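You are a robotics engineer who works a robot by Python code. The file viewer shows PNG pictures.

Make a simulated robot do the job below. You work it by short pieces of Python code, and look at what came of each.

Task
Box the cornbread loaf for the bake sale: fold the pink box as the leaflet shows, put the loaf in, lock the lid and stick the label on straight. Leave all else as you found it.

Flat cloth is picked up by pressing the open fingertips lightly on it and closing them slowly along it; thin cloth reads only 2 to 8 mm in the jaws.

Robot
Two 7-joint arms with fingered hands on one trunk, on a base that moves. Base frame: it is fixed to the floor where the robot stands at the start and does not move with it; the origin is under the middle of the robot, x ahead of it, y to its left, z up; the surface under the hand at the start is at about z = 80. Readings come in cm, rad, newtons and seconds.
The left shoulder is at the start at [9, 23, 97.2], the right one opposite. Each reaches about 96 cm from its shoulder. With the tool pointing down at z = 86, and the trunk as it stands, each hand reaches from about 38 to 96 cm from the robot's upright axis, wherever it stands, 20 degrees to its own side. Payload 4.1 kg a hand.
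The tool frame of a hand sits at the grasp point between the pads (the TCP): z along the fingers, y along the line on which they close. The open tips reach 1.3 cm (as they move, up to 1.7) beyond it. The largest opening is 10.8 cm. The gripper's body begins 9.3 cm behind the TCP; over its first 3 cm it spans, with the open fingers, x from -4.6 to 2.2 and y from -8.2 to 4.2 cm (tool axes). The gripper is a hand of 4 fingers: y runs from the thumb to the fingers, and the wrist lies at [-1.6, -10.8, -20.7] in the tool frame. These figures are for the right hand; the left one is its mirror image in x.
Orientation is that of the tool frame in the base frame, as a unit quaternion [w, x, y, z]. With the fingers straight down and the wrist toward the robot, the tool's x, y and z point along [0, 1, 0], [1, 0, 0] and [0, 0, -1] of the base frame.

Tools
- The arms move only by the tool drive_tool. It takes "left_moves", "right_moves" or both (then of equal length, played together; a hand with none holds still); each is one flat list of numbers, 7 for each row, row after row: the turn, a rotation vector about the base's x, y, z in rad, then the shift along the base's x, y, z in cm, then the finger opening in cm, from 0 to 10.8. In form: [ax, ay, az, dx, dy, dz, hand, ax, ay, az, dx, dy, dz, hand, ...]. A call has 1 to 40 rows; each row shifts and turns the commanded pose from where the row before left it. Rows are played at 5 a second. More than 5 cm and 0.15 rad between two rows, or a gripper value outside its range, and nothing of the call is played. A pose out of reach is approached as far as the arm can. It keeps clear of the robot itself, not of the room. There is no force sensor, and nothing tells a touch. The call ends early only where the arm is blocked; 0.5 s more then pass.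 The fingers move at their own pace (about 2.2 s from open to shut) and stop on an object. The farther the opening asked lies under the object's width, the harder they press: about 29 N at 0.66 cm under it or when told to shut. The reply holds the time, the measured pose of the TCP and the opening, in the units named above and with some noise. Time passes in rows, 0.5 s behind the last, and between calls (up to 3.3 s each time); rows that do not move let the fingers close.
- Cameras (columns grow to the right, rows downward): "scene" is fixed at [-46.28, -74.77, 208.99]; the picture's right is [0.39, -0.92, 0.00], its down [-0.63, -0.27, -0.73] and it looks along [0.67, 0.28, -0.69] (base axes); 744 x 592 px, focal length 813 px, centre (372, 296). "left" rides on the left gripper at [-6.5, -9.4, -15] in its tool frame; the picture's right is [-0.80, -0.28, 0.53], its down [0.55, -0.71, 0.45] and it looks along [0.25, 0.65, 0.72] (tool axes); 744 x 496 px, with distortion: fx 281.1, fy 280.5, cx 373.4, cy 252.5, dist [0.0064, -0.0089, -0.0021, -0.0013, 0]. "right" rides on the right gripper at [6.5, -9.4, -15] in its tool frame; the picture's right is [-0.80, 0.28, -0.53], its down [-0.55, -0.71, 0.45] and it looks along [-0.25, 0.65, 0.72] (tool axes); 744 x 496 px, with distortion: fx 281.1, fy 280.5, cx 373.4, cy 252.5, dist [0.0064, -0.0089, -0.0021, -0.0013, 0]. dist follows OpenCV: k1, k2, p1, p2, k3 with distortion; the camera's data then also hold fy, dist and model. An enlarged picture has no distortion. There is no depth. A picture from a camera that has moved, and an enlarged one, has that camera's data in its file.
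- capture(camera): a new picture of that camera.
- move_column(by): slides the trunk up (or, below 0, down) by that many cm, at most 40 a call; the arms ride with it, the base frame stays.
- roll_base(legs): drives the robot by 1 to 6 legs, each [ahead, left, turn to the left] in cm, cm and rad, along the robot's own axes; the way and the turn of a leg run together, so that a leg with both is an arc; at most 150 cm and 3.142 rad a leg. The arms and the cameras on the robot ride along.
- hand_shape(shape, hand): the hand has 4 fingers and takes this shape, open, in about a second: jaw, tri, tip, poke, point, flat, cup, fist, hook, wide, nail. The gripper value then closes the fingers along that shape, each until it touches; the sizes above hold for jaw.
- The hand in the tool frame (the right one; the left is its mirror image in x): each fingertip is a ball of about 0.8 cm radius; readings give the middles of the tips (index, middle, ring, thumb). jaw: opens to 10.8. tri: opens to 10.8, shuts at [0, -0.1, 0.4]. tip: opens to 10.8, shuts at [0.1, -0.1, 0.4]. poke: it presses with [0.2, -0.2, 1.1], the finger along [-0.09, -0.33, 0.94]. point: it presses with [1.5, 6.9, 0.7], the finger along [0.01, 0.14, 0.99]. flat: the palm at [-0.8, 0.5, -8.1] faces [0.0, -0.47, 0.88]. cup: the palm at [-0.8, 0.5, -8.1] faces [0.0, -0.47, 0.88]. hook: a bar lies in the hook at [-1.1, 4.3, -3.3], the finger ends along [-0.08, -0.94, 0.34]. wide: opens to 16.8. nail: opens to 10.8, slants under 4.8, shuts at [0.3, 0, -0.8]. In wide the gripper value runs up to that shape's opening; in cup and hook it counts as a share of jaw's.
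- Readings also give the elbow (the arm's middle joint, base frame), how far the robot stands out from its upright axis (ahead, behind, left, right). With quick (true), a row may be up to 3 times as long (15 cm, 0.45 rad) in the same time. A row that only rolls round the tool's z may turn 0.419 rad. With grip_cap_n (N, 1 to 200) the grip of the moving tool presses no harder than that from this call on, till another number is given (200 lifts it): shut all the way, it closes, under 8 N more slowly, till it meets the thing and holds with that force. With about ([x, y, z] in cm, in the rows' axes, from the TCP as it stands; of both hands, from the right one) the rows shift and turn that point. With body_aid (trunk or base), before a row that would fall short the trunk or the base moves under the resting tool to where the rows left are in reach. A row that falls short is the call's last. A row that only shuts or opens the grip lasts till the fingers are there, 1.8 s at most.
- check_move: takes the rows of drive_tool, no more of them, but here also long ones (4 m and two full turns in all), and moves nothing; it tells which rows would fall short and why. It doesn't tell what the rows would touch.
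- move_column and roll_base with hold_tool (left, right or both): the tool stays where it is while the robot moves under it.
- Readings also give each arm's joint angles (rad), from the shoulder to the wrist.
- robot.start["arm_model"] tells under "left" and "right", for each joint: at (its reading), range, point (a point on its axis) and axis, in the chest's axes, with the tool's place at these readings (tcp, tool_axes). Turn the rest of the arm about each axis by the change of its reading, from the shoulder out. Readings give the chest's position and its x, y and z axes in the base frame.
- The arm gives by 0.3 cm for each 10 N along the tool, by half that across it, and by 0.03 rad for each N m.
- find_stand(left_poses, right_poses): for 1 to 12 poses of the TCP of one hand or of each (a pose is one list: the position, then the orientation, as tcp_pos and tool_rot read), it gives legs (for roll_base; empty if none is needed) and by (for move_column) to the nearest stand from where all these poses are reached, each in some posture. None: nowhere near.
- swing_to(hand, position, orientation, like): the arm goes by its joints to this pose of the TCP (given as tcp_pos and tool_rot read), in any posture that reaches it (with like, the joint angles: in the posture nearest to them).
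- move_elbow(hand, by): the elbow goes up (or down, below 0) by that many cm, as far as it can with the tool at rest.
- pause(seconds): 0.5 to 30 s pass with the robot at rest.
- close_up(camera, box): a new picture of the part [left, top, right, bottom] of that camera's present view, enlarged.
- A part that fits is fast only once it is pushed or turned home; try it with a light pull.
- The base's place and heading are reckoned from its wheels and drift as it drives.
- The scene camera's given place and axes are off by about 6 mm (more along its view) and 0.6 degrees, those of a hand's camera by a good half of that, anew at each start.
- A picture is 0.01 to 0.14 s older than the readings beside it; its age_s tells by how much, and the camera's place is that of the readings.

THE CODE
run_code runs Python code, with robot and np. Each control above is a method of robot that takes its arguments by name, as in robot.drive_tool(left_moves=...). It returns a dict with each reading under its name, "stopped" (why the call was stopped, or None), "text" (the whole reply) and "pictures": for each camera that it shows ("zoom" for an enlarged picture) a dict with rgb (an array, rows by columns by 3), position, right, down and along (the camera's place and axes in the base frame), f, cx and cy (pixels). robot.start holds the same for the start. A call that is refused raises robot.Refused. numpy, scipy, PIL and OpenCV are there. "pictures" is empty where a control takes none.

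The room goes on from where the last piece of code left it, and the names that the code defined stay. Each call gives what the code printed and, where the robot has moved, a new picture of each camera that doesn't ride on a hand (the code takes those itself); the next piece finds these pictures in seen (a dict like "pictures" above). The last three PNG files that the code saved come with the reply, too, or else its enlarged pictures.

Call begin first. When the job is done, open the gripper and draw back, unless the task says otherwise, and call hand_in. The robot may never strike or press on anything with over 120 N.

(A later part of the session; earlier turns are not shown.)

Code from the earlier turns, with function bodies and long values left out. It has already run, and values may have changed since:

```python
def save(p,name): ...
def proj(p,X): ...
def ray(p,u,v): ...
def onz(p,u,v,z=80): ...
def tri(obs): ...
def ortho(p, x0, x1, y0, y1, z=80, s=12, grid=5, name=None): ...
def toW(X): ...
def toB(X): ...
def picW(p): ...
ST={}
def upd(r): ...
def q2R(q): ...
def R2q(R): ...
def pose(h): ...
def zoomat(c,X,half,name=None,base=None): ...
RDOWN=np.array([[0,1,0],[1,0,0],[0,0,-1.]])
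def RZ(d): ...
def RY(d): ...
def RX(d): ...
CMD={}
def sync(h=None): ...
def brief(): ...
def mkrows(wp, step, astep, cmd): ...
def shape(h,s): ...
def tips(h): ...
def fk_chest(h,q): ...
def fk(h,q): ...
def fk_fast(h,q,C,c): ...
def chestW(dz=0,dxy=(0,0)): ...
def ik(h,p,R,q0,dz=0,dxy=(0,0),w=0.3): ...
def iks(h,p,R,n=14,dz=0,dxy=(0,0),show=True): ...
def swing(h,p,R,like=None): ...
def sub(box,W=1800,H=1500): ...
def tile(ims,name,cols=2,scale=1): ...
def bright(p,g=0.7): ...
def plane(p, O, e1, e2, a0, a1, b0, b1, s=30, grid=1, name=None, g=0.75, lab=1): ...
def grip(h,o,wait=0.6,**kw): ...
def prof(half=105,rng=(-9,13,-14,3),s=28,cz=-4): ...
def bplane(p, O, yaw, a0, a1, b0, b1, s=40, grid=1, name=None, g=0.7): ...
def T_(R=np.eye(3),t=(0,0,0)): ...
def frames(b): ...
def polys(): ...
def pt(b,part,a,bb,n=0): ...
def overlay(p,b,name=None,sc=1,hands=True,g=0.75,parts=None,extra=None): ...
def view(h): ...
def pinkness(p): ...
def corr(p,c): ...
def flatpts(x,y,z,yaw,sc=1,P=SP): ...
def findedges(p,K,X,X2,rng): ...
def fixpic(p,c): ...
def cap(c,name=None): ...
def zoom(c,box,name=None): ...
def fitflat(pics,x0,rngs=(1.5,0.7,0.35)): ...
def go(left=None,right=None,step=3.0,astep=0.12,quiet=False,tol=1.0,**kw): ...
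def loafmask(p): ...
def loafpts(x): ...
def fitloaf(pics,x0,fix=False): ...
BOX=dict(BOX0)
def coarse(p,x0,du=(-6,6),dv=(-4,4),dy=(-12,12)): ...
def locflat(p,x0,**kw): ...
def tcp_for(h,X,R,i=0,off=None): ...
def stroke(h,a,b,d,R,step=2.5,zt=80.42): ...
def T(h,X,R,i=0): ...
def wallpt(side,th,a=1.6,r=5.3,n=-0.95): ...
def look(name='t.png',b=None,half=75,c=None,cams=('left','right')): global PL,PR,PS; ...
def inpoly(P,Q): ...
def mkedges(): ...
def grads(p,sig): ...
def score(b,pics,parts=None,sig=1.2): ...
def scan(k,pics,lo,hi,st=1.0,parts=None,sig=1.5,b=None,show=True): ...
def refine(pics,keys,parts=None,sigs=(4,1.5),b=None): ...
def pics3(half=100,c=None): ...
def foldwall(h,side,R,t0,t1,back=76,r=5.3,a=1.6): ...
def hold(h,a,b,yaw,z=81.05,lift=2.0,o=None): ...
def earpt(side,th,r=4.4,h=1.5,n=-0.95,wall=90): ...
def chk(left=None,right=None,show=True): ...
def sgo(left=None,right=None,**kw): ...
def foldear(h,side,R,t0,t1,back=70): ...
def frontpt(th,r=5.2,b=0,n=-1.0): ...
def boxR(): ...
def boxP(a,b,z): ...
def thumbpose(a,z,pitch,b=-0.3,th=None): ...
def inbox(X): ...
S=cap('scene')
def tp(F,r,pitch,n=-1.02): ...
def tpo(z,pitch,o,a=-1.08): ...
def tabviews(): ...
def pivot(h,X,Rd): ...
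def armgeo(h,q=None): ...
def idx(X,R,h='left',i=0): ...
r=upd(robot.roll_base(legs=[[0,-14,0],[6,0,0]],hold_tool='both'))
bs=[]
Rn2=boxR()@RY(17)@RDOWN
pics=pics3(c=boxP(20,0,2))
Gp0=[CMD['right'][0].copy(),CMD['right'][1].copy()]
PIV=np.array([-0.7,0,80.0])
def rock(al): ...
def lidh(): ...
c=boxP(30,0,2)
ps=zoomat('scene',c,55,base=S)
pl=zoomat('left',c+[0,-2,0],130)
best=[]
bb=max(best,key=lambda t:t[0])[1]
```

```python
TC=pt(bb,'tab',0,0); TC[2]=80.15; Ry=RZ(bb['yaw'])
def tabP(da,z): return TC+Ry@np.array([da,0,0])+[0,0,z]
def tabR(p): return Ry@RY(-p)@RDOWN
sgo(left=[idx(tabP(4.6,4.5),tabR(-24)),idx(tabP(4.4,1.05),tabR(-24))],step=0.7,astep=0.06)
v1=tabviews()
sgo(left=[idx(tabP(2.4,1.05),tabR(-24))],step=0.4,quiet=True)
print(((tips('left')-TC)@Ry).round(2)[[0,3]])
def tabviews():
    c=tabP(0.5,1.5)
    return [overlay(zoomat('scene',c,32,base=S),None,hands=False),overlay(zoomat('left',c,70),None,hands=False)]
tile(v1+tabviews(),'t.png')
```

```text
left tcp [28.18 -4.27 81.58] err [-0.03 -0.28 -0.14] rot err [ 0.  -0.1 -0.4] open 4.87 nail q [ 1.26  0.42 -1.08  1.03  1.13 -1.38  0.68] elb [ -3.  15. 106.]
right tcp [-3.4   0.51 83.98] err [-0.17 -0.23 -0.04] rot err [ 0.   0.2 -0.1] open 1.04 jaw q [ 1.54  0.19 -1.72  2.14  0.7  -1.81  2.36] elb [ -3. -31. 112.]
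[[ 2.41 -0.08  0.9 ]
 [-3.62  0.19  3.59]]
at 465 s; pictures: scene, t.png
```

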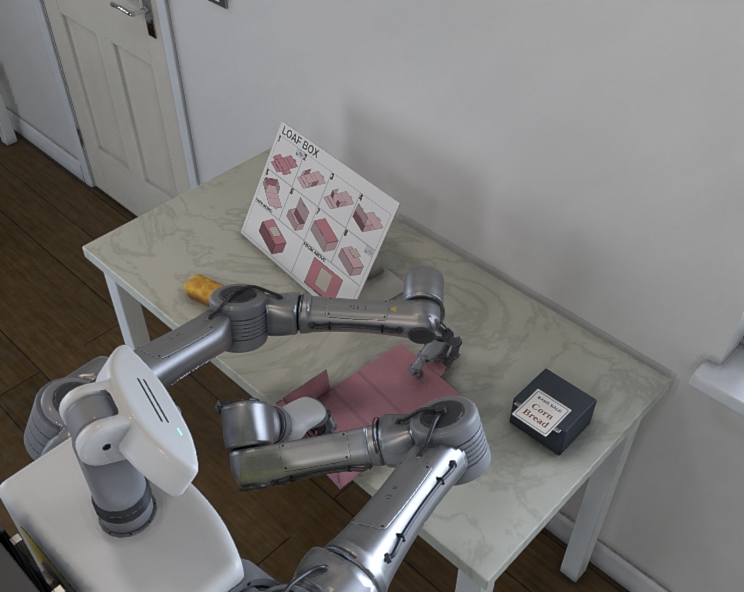

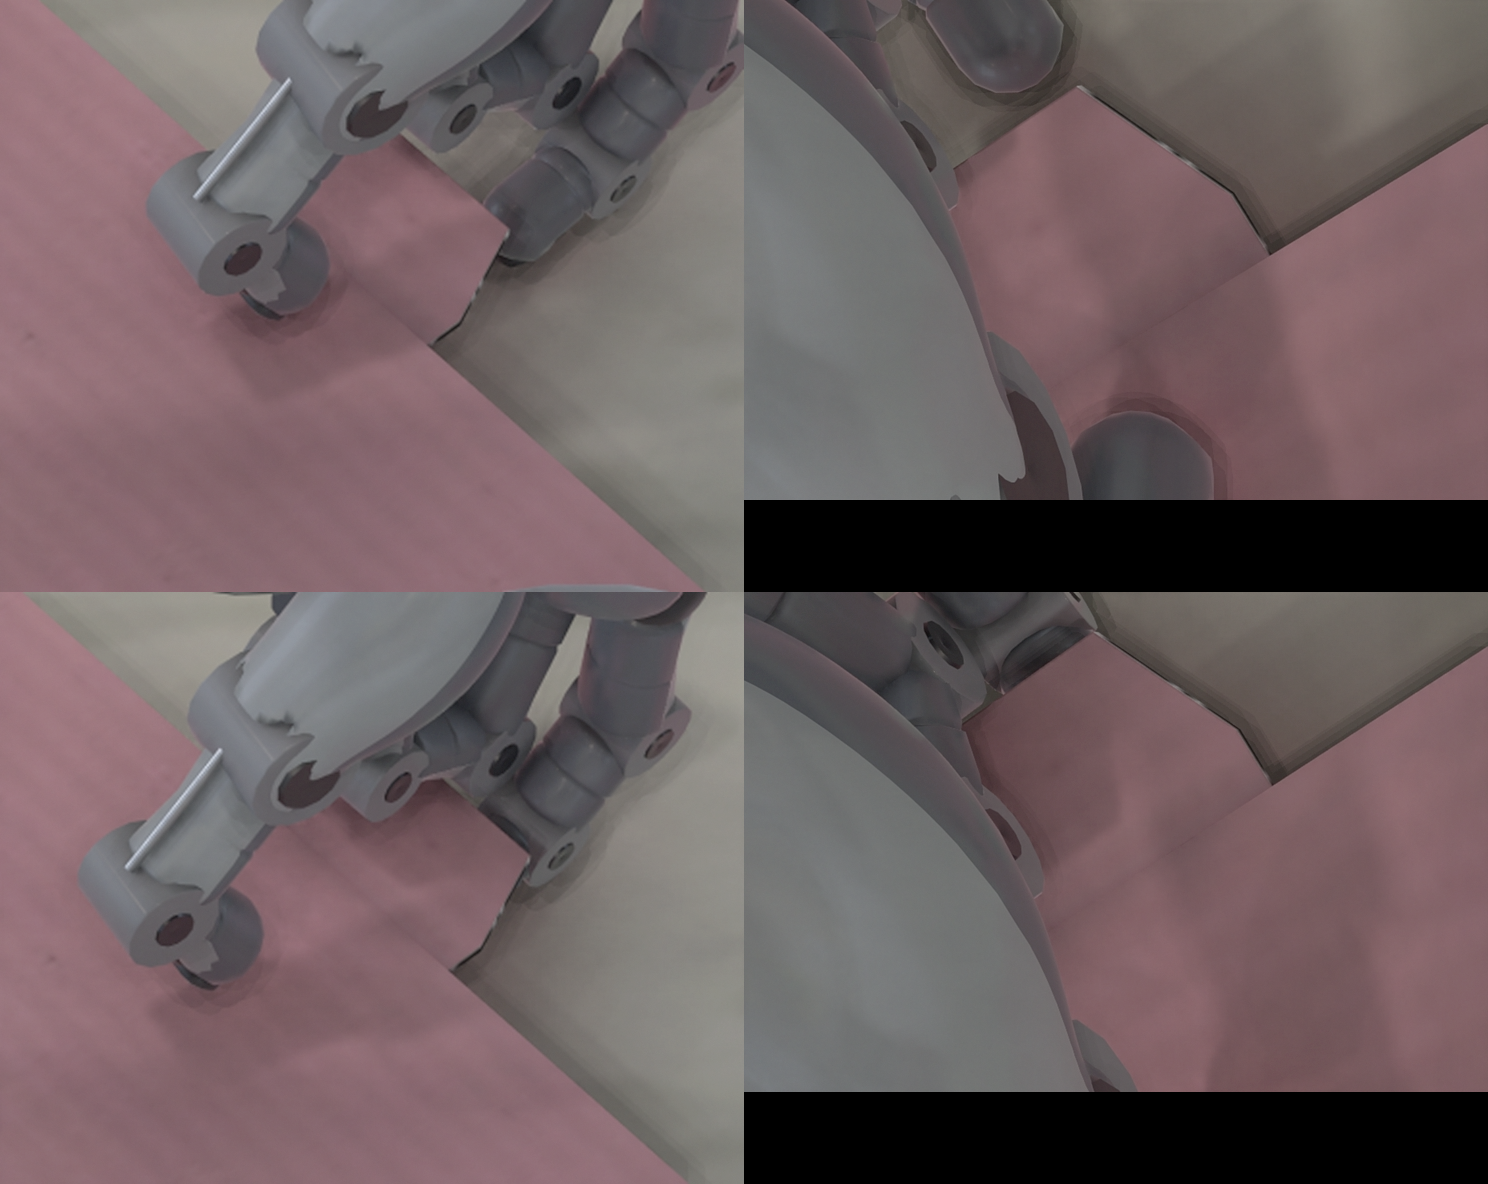

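```python
Lw=[idx(tabP(2.3,1.05),tabR(-18)),idx(tabP(2.2,1.1),tabR(-12)),idx(tabP(2.1,1.15),tabR(-6)),idx(tabP(2.0,1.25),tabR(0))]
sgo(left=Lw,right=[rock(6.5),rock(4.5),rock(2.2),rock(0)],step=0.4,astep=0.04); upd(robot.pause(seconds=0.5))
print(((tips('left')-TC)@Ry).round(2)[[0,3]])
c=tabP(-1,1); ps=zoomat('scene',c,55,base=S); pl=zoomat('left',c+[0,-2,0],130)
bb={**BOX,'tab':50,'yaw':-7.4}; refine([ps,pl],['x','y','z','yaw'],parts=['lid'],sigs=(4,1.5),b=bb); scan('tab',[ps,pl],10,90,b=bb)
print(((pt(bb,'tab',0,0)-TC)@Ry).round(2))
tile([overlay(ps,bb),overlay(pl,bb)]+tabviews(),'t.png')
```

```text
left tcp [25.84 -3.9  80.38] err [-0.07 -0.21 -0.14] rot err [-0.1  0.4 -0.1] open 4.83 nail q [ 1.04  0.63 -1.13  1.58  0.64 -1.19  1.08] elb [ -8.  24. 101.]
right tcp [-2.8   0.45 84.48] err [-0.19 -0.3   0.13] rot err [ 0.1 -0.1 -0.2] open 1.04 jaw q [ 1.52  0.24 -1.63  2.11  0.81 -1.72  2.26] elb [ -2. -33. 111.]
[[ 1.77 -0.26  0.94]
 [-4.34 -0.09  1.09]]
{'x': -3.66, 'y': 0.1, 'z': 80.4, 'yaw': -6.78}
tab 56.0 peak/median 1.15
[0.19 0.3  0.25]
at 468 s; pictures: scene, t.png
```

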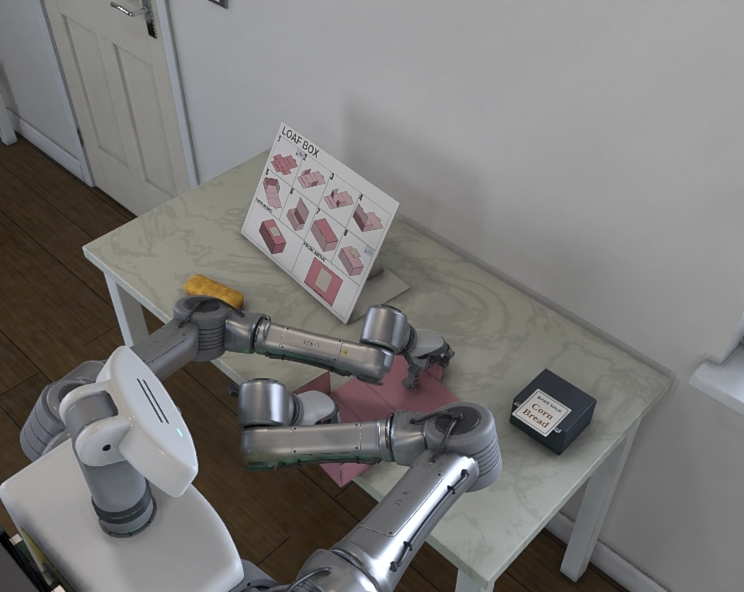

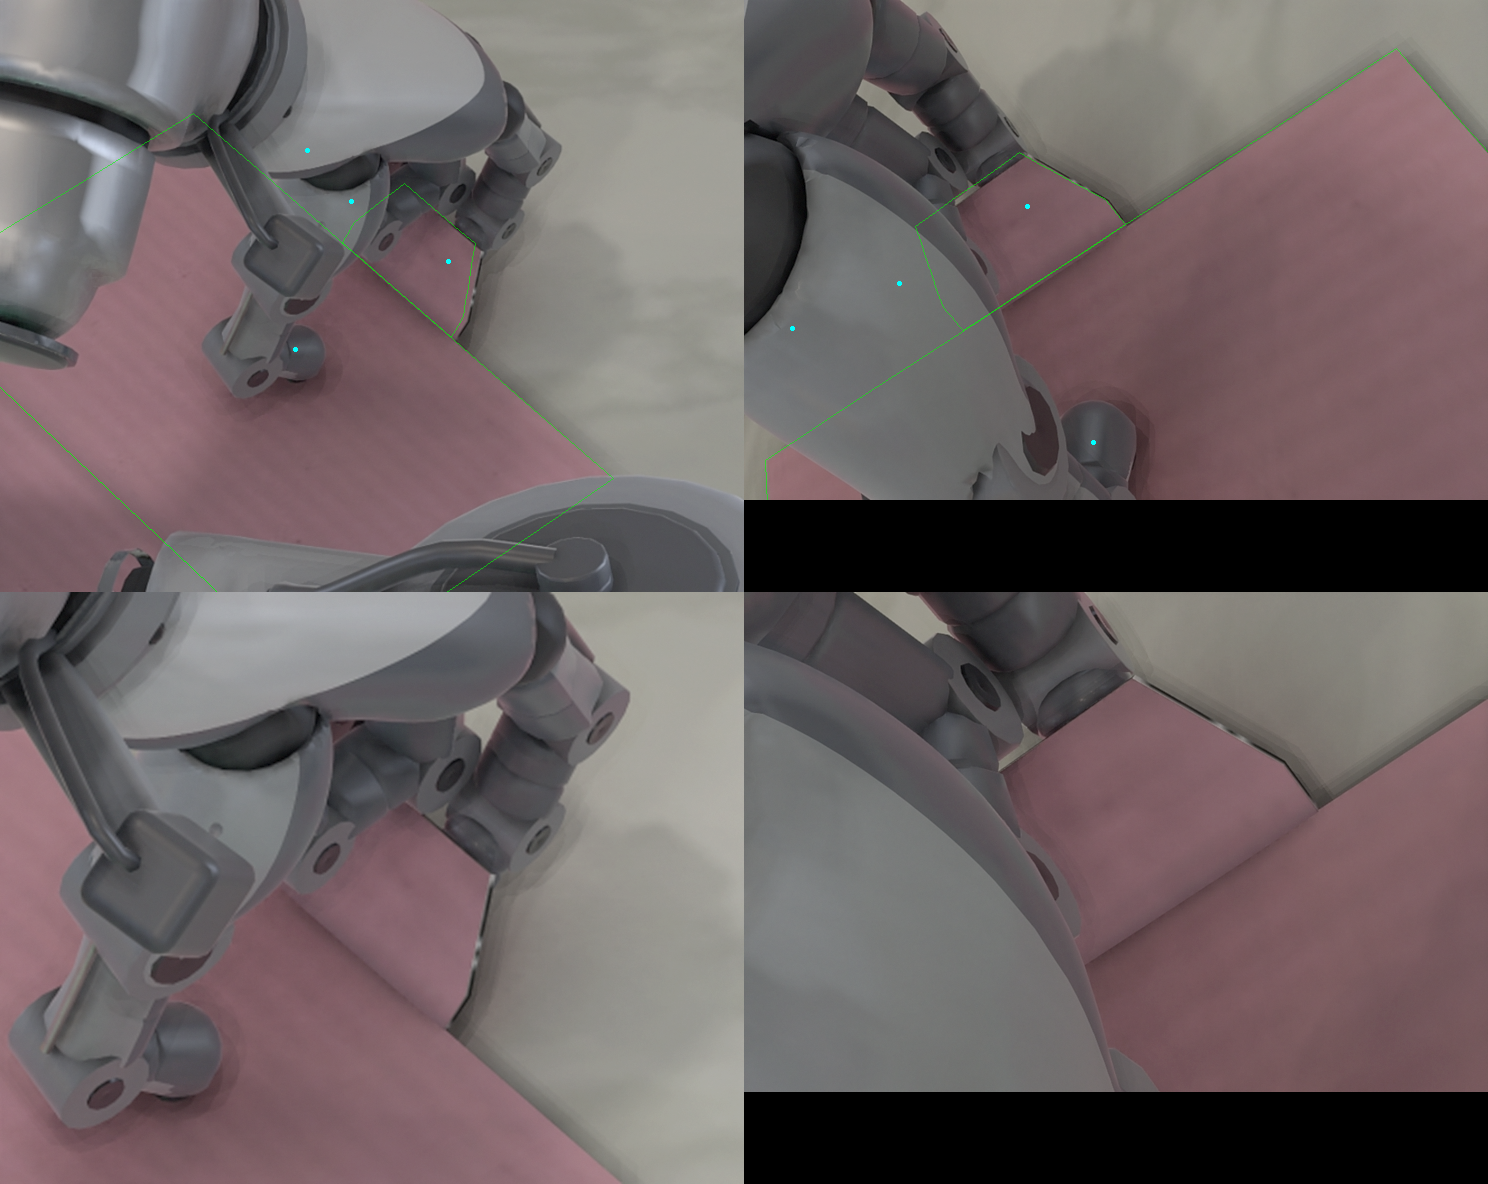

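```python
TC=pt(bb,'tab',0,0); TC[2]=80.25; Ry=RZ(bb['yaw']); ERR=np.array([0.07,0.2,0.12])
def tabarc(th,p,r=1.9,n=0.95):
    t=np.radians(th); P,R=idx(tabP(r*np.cos(t)+n*np.sin(t),r*np.sin(t)-n*np.cos(t)),tabR(p)); return (P+ERR,R)
sgo(left=[tabarc(62,1.5),tabarc(70,3.5),tabarc(80,5.5),tabarc(90,7),tabarc(100,8)],step=0.3,astep=0.04)
print(((tips('left')-TC)@Ry).round(2)[[0,3]],{k:v.round(1).tolist() for k,v in armgeo('left').items()})
def tabfit(lo,hi):
    c=tabP(-1,1); ps=zoomat('scene',c,55,base=S); pl=zoomat('left',c+[0,-2,0],130)
    refine([ps,pl],['x','y','z','yaw'],parts=['lid'],sigs=(3,1.5),b=bb); scan('tab',[ps,pl],lo,hi,b=bb)
    print(((pt(bb,'tab',0,0)-TC)@Ry).round(2))
    tile([overlay(ps,bb),overlay(pl,bb)]+tabviews(),'t.png')
tabfit(70,125)
```

```text
left tcp [24.95 -3.26 81.03] err [-0.21 -0.2  -0.19] rot err [ 0.   0.1 -0.1] open 4.86 nail q [ 0.96  0.67 -1.12  1.69  0.43 -1.17  1.18] elb [-10.  27.  99.]
right tcp [-2.82  0.46 84.49] err [-0.2  -0.28  0.14] rot err [ 0.2  0.  -0.2] open 1.14 jaw q [ 1.52  0.24 -1.63  2.11  0.81 -1.72  2.26] elb [ -2. -33. 111.]
[[ 0.47 -0.02  1.96]
 [-5.76  0.23  1.14]] {'wrist': [11.4, 0.0, 100.4], 'fore': [6.9, -1.9, 96.1], 'cap': [4.1, -3.1, 93.5], 'top': [14.5, 1.3, 103.4], 'j5': [-2.5, 18.5, 96.9], 'elbow': [-9.5, 26.8, 98.5]}
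{'x': -3.68, 'y': 0.24, 'z': 80.93, 'yaw': -6.19}
tab 99.0 peak/median 1.60
[-0.04  0.46  0.68]
at 470 s; pictures: scene, t.png
```

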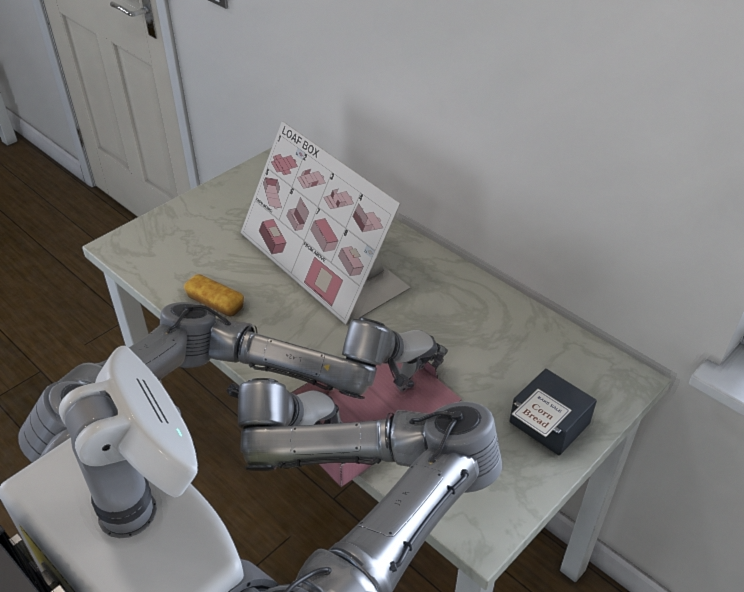

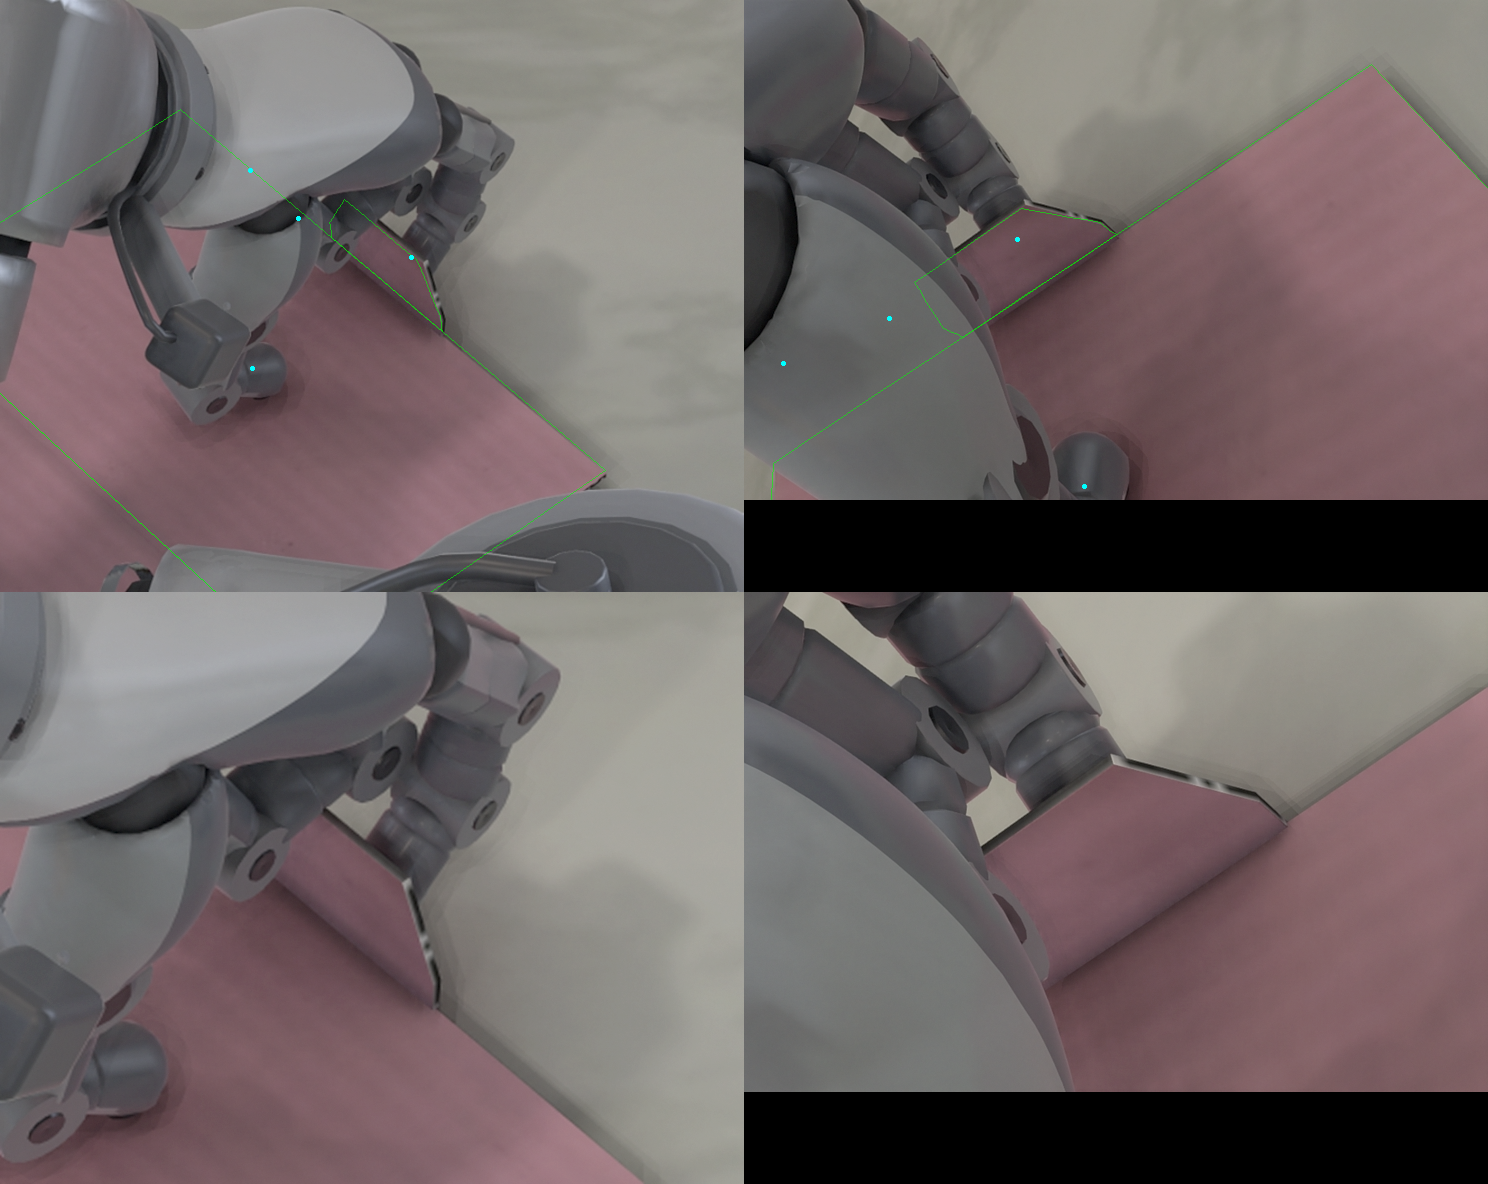

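```python
def tabarc(th,p,z0=0.0,r=2.0,n=0.95):
    t=np.radians(th); P,R=idx(tabP(r*np.cos(t)+n*np.sin(t),z0+r*np.sin(t)-n*np.cos(t)),tabR(p)); return (P+ERR+Ry@[0,0.4,0],R)
sgo(left=[tabarc(103,4,0.4),tabarc(112,1,0.35),tabarc(122,-1,0.2),tabarc(131,-2,0.05),tabarc(138,-3,-0.05)],step=0.3,astep=0.04)
print(((tips('left')-TC)@Ry).round(2)[[0,3]],{k:v.round(1).tolist() for k,v in armgeo('left').items()})
tabfit(110,160)
```

```text
left tcp [23.61 -2.82 81.63] err [ 0.02 -0.34 -0.12] rot err [ 0.3 -0.1 -0.3] open 4.75 nail q [ 1.03  0.67 -1.1   1.67  0.69 -1.27  1.09] elb [ -8.  26. 101.]
right tcp [-2.8   0.47 84.48] err [-0.19 -0.27  0.13] rot err [ 0.1 -0.1 -0.1] open 1.05 jaw q [ 1.52  0.24 -1.63  2.11  0.81 -1.72  2.26] elb [ -2. -32. 112.]
[[-0.75  0.25  1.99]
 [-6.89  0.54  2.5 ]] {'wrist': [13.8, 0.1, 103.2], 'fore': [8.7, -2.3, 99.9], 'cap': [5.5, -3.8, 97.9], 'top': [17.3, 1.8, 105.4], 'j5': [-0.9, 18.0, 99.8], 'elbow': [-8.1, 26.2, 100.9]}
{'x': -3.55, 'y': 0.43, 'z': 80.96, 'yaw': -5.88}
tab 141.0 peak/median 1.53
[0.06 0.83 0.71]
at 473 s; pictures: scene, t.png
```

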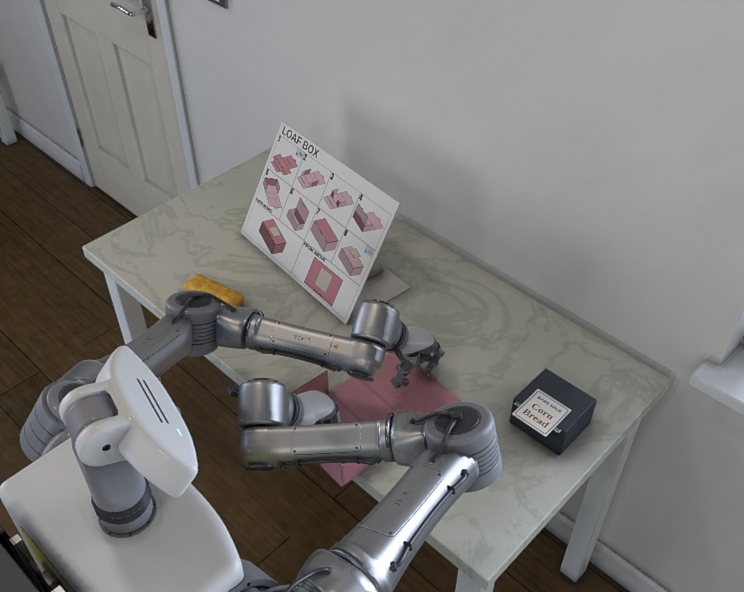

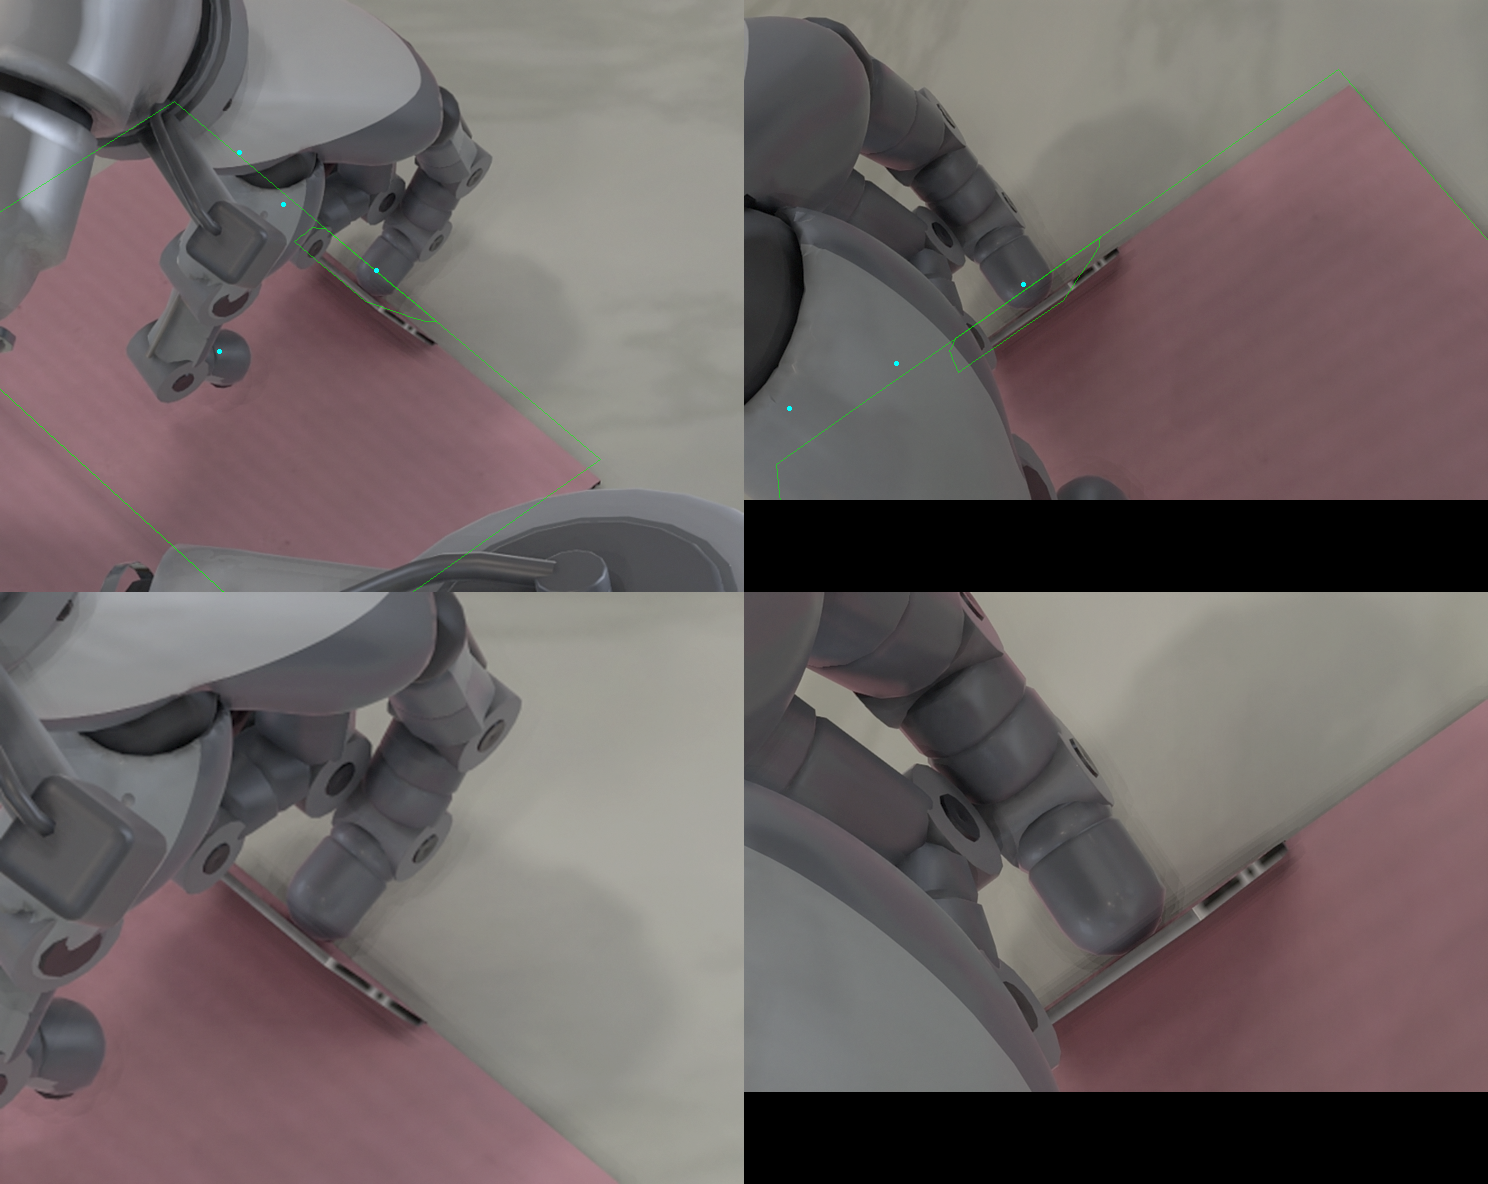

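```python
def tabfit(lo,hi,keys=('x','y','yaw')):
    c=tabP(-1,1); ps=zoomat('scene',c,55,base=S); pl=zoomat('left',c+[0,-2,0],130)
    bb['z']=80.15; scan('x',[ps,pl],-5,-3,0.1,parts=['lid'],b=bb,sig=2)
    refine([ps,pl],list(keys),parts=['lid'],sigs=(3,1.5),b=bb); scan('tab',[ps,pl],lo,hi,b=bb)
    print(((pt(bb,'tab',0,0)-TC)@Ry).round(2))
    tile([overlay(ps,bb),overlay(pl,bb)]+tabviews(),'t.png')
tabfit(110,160)
```

```text
x -3.6 peak/median 1.61
{'x': -3.62, 'y': 0.06, 'yaw': -5.36}
tab 132.0 peak/median 1.53
[ 0.03  0.74 -0.1 ]
at 473 s; pictures: t.png
```

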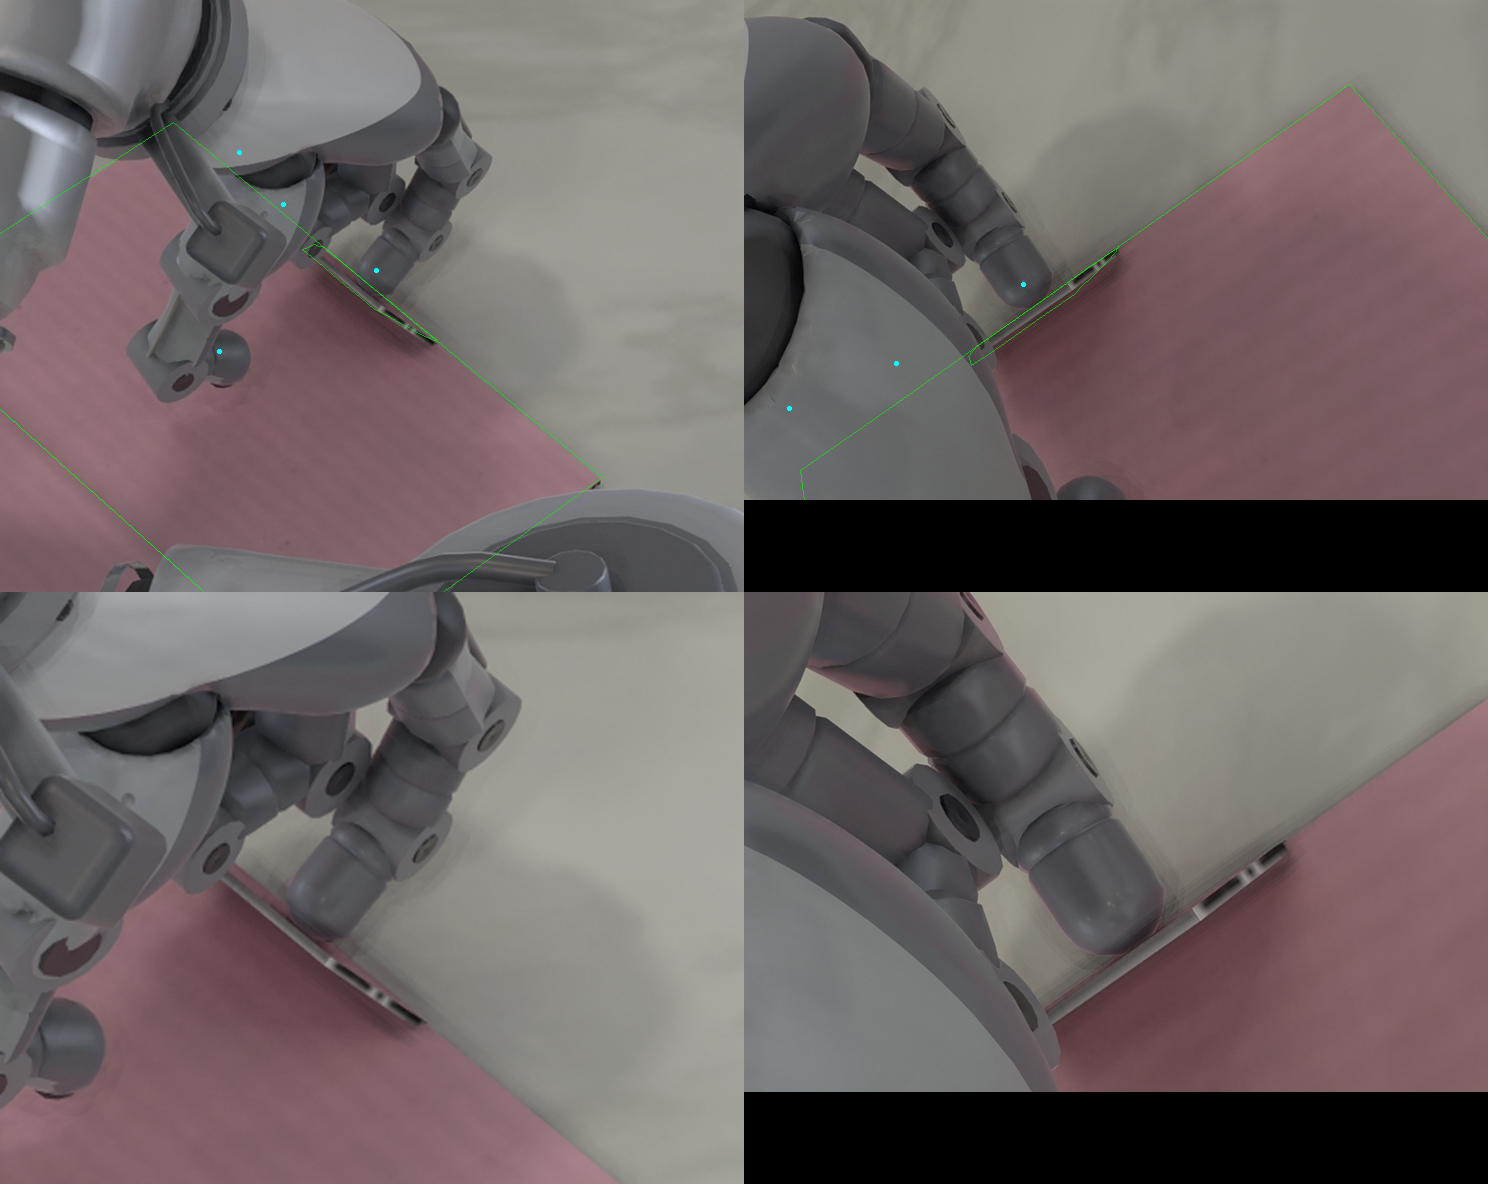

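```python
sgo(left=[tabarc(148,-3,-0.05)],step=0.2,quiet=True); upd(robot.pause(seconds=1.0))
tabfit(115,165)
sgo(left=[tabarc(t,-3,0.0) for t in(135,120,105,90)]+[idx(tabP(2.6,2.2),tabR(-3)),idx(tabP(2.6,5.0),tabR(-3))],step=0.6,quiet=True)
tabfit(70,120)
```

```text
x -3.6 peak/median 1.69
{'x': -3.6, 'y': 0.05, 'yaw': -5.41}
tab 145.0 peak/median 1.46
[ 0.06  0.7  -0.1 ]
x -3.7 peak/median 1.55
{'x': -3.6, 'y': 0.08, 'yaw': -6.95}
tab 102.0 peak/median 1.80
[ 0.06 -0.1  -0.1 ]
at 478 s; pictures: scene, t.png
```

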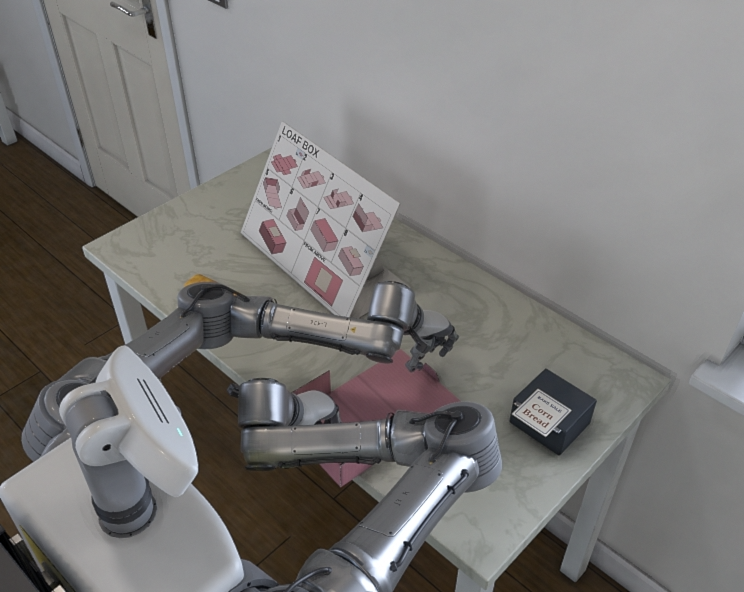

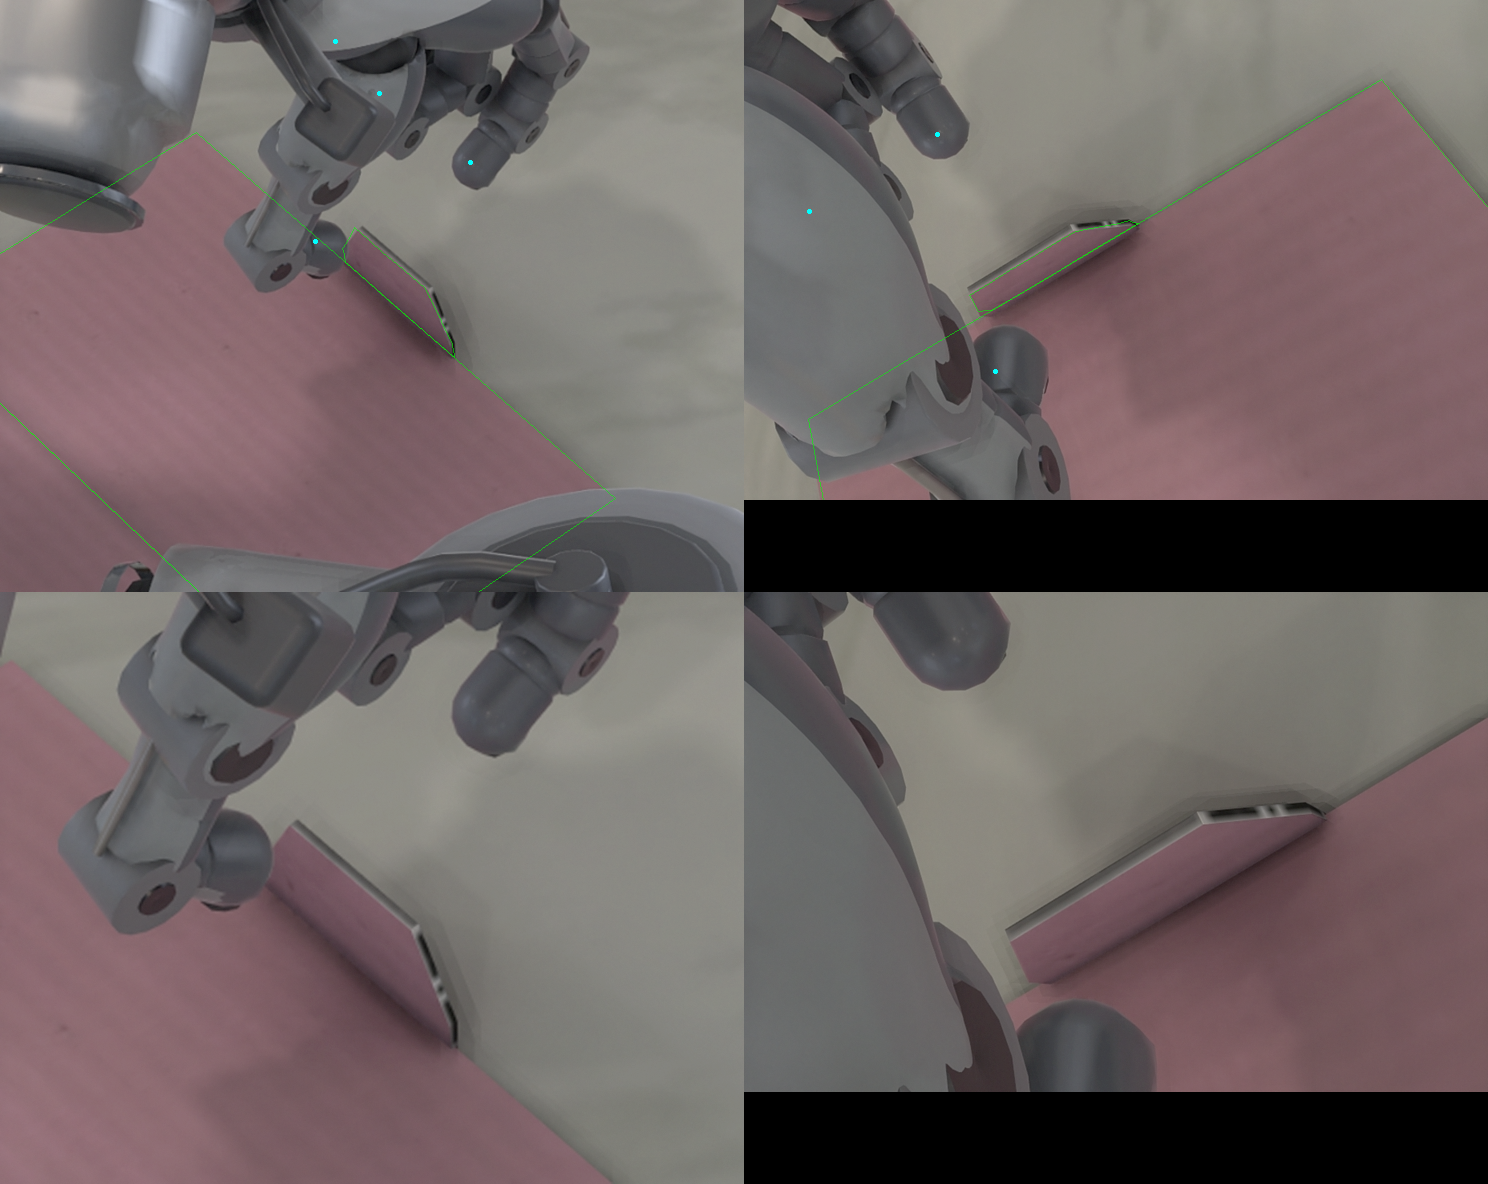

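```python
BOX.update(x=-3.6,y=0.08,yaw=-6.95,tab=100)
S=cap('scene')
A=onz(S,346.5,323.5);B_=onz(S,410,287);C_=onz(S,241,233); d=ray(S,399.7,204); n=np.cross(B_-A,[0,0,1]); top=S['position']+d*((A-S['position'])@n)/(d@n)
print(A.round(1),B_.round(1),C_.round(1),top.round(1))
sgo(left=[(CMD['left'][0]+[0,0,5],None),([16,17,96],RZ(-45)@RDOWN)],step=2,astep=0.1,quiet=True)
shape('left','point'); upd(robot.pause(seconds=0.6)); print(ST['left_fingertips'])
def Rb(yaw,p): return boxR()@RZ(yaw)@RY(-p)@RDOWN
def backpt(th,r=8.4,b=8.3,n=-0.95):
    b_=dict(BOX); b_['B']=th; return pt(b_,'B',r,b,n)
W0=[idx(boxP(19.8,12.5,5),Rb(-68,25)),idx(boxP(20.0,11.6,1.0),Rb(-68,25))]
W1=[idx(boxP(21,8.3,1.0),Rb(-68,25))]
W2=[idx(backpt(t),Rb(-68-22*max(0,t-25)/65,25)) for t in(20,40,60,75,90)]
chk(left=W0+W1+W2)
q=ST['left_joint angles']
for w in W0+W1+W2:
    q,e,mg,_=ik('left',w[0],w[1],np.array(q)); print(q.round(2),round(e,2),{k:v.round(0).tolist() for k,v in armgeo('left',q).items()})
```

```text
[25.9 19.8 80. ] [44.6 17.6 80. ] [30.1 61.4 80. ] [ 40.6  18.1 106. ]
left point 0.01 [[-1.42, 7.29, -0.19], [1.11, -0.76, -5.56], [2.68, -1.15, -6.49], [-1.2, 3.72, -3.01]]
[[-1.51, 6.75, 0.0], [1.12, -0.79, -5.81], [2.69, -1.01, -6.75], [-1.06, 3.45, -2.94]]
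['every row is in reach']
[ 0.6   0.85 -0.27  1.42  1.88 -1.28 -1.08] 0.0 {'wrist': [14.0, 35.0, 96.0], 'fore': [12.0, 31.0, 102.0], 'cap': [11.0, 29.0, 105.0], 'top': [16.0, 37.0, 93.0], 'j5': [-9.0, 36.0, 96.0], 'elbow': [-20.0, 37.0, 95.0]}
[ 0.58  0.79 -0.28  1.37  1.85 -1.26 -1.14] 0.0 {'wrist': [14.0, 34.0, 92.0], 'fore': [12.0, 30.0, 98.0], 'cap': [11.0, 28.0, 101.0], 'top': [16.0, 36.0, 89.0], 'j5': [-9.0, 35.0, 93.0], 'elbow': [-20.0, 35.0, 93.0]}
[ 0.59  0.76 -0.31  1.41  1.8  -1.22 -1.09] 0.0 {'wrist': [15.0, 30.0, 92.0], 'fore': [13.0, 27.0, 98.0], 'cap': [11.0, 25.0, 101.0], 'top': [16.0, 33.0, 89.0], 'j5': [-8.0, 33.0, 93.0], 'elbow': [-19.0, 34.0, 92.0]}
[ 0.58  0.78 -0.31  1.45  1.81 -1.22 -1.06] 0.0 {'wrist': [14.0, 30.0, 93.0], 'fore': [12.0, 27.0, 99.0], 'cap': [11.0, 25.0, 102.0], 'top': [16.0, 33.0, 90.0], 'j5': [-9.0, 34.0, 93.0], 'elbow': [-20.0, 34.0, 93.0]}
[ 0.64  0.82 -0.33  1.43  1.89 -1.29 -1.1 ] 0.0 {'wrist': [16.0, 31.0, 96.0], 'fore': [13.0, 28.0, 101.0], 'cap': [12.0, 26.0, 104.0], 'top': [17.0, 33.0, 93.0], 'j5': [-8.0, 34.0, 96.0], 'elbow': [-19.0, 35.0, 95.0]}
[ 0.69  0.86 -0.38  1.41  2.   -1.37 -1.16] 0.0 {'wrist': [16.0, 31.0, 98.0], 'fore': [14.0, 28.0, 104.0], 'cap': [13.0, 26.0, 107.0], 'top': [18.0, 33.0, 95.0], 'j5': [-7.0, 35.0, 98.0], 'elbow': [-18.0, 36.0, 97.0]}
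[ 0.72  0.89 -0.41  1.4   2.07 -1.43 -1.21] 0.0 {'wrist': [17.0, 31.0, 99.0], 'fore': [14.0, 28.0, 105.0], 'cap': [13.0, 27.0, 108.0], 'top': [18.0, 33.0, 96.0], 'j5': [-6.0, 35.0, 99.0], 'elbow': [-17.0, 36.0, 98.0]}
[ 0.75  0.91 -0.45  1.4   2.13 -1.48 -1.26] 0.0 {'wrist': [17.0, 31.0, 100.0], 'fore': [14.0, 28.0, 105.0], 'cap': [13.0, 27.0, 109.0], 'top': [18.0, 33.0, 96.0], 'j5': [-6.0, 36.0, 100.0], 'elbow': [-17.0, 37.0, 99.0]}
at 484 s; pictures: scene
```

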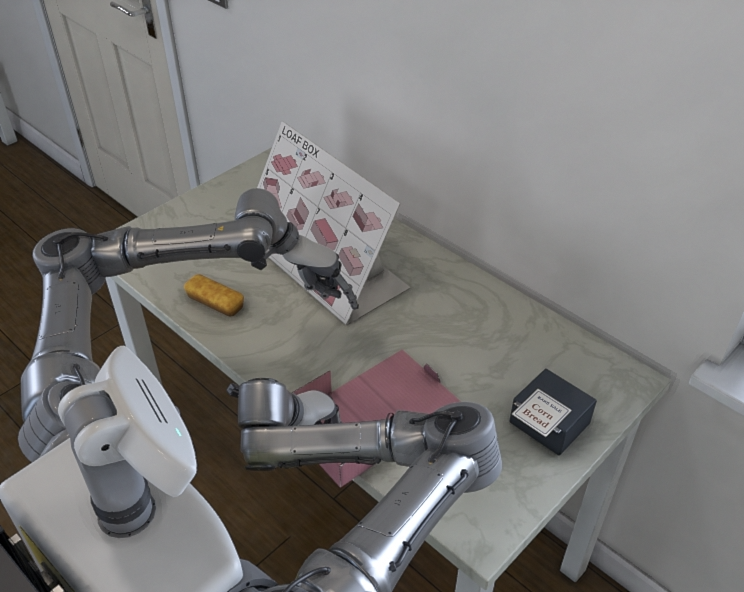

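```python
sgo(left=[idx(boxP(19,15,12),Rb(-68,25))],step=2,astep=0.1,quiet=True)
sgo(left=W0,step=1.0)
sgo(right=[rock(3),rock(6),rock(8.5),rock(10)],step=0.3,astep=0.03,quiet=True); upd(robot.pause(seconds=0.6))
pics=pics3(c=boxP(18,4,2),half=75)
bb={**BOX,'pitch':-9,'z':79.75,'x':-3.6,'B':-3,'lid':-1}; refine([pics[0],pics[2]],['x','y','z','yaw','pitch','B'],parts=['floor','L','B','lid','tab'],sigs=(4,2,1.2),b=bb)
print(inbox(pt(bb,'lid',1.7,9.62)).round(2),inbox(tips('left'))[0].round(2))
tile([overlay(p,bb) for p in pics],'t.png')
```

```text
left tcp [17.49 15.15 78.25] err [-0.03 -0.33 -0.05] rot err [-0.4 -0.2 -0.1] open 0.01 point q [ 0.66  0.95 -0.56  1.37  2.11 -1.08 -1.24] elb [-20.  38.  98.]
right tcp [-2.78  0.47 84.46] err [-0.17 -0.27  0.11] rot err [ 0.1 -0.1 -0.2] open 0.98 jaw q [ 1.52  0.25 -1.64  2.11  0.81 -1.7   2.27] elb [ -2. -33. 112.]
{'x': -3.73, 'y': -0.05, 'z': 79.97, 'yaw': -7.31, 'pitch': -7.51, 'B': -0.94}
[20.74  9.34  2.39] [19.98 11.29  1.01]
at 491 s; pictures: scene, t.png
```

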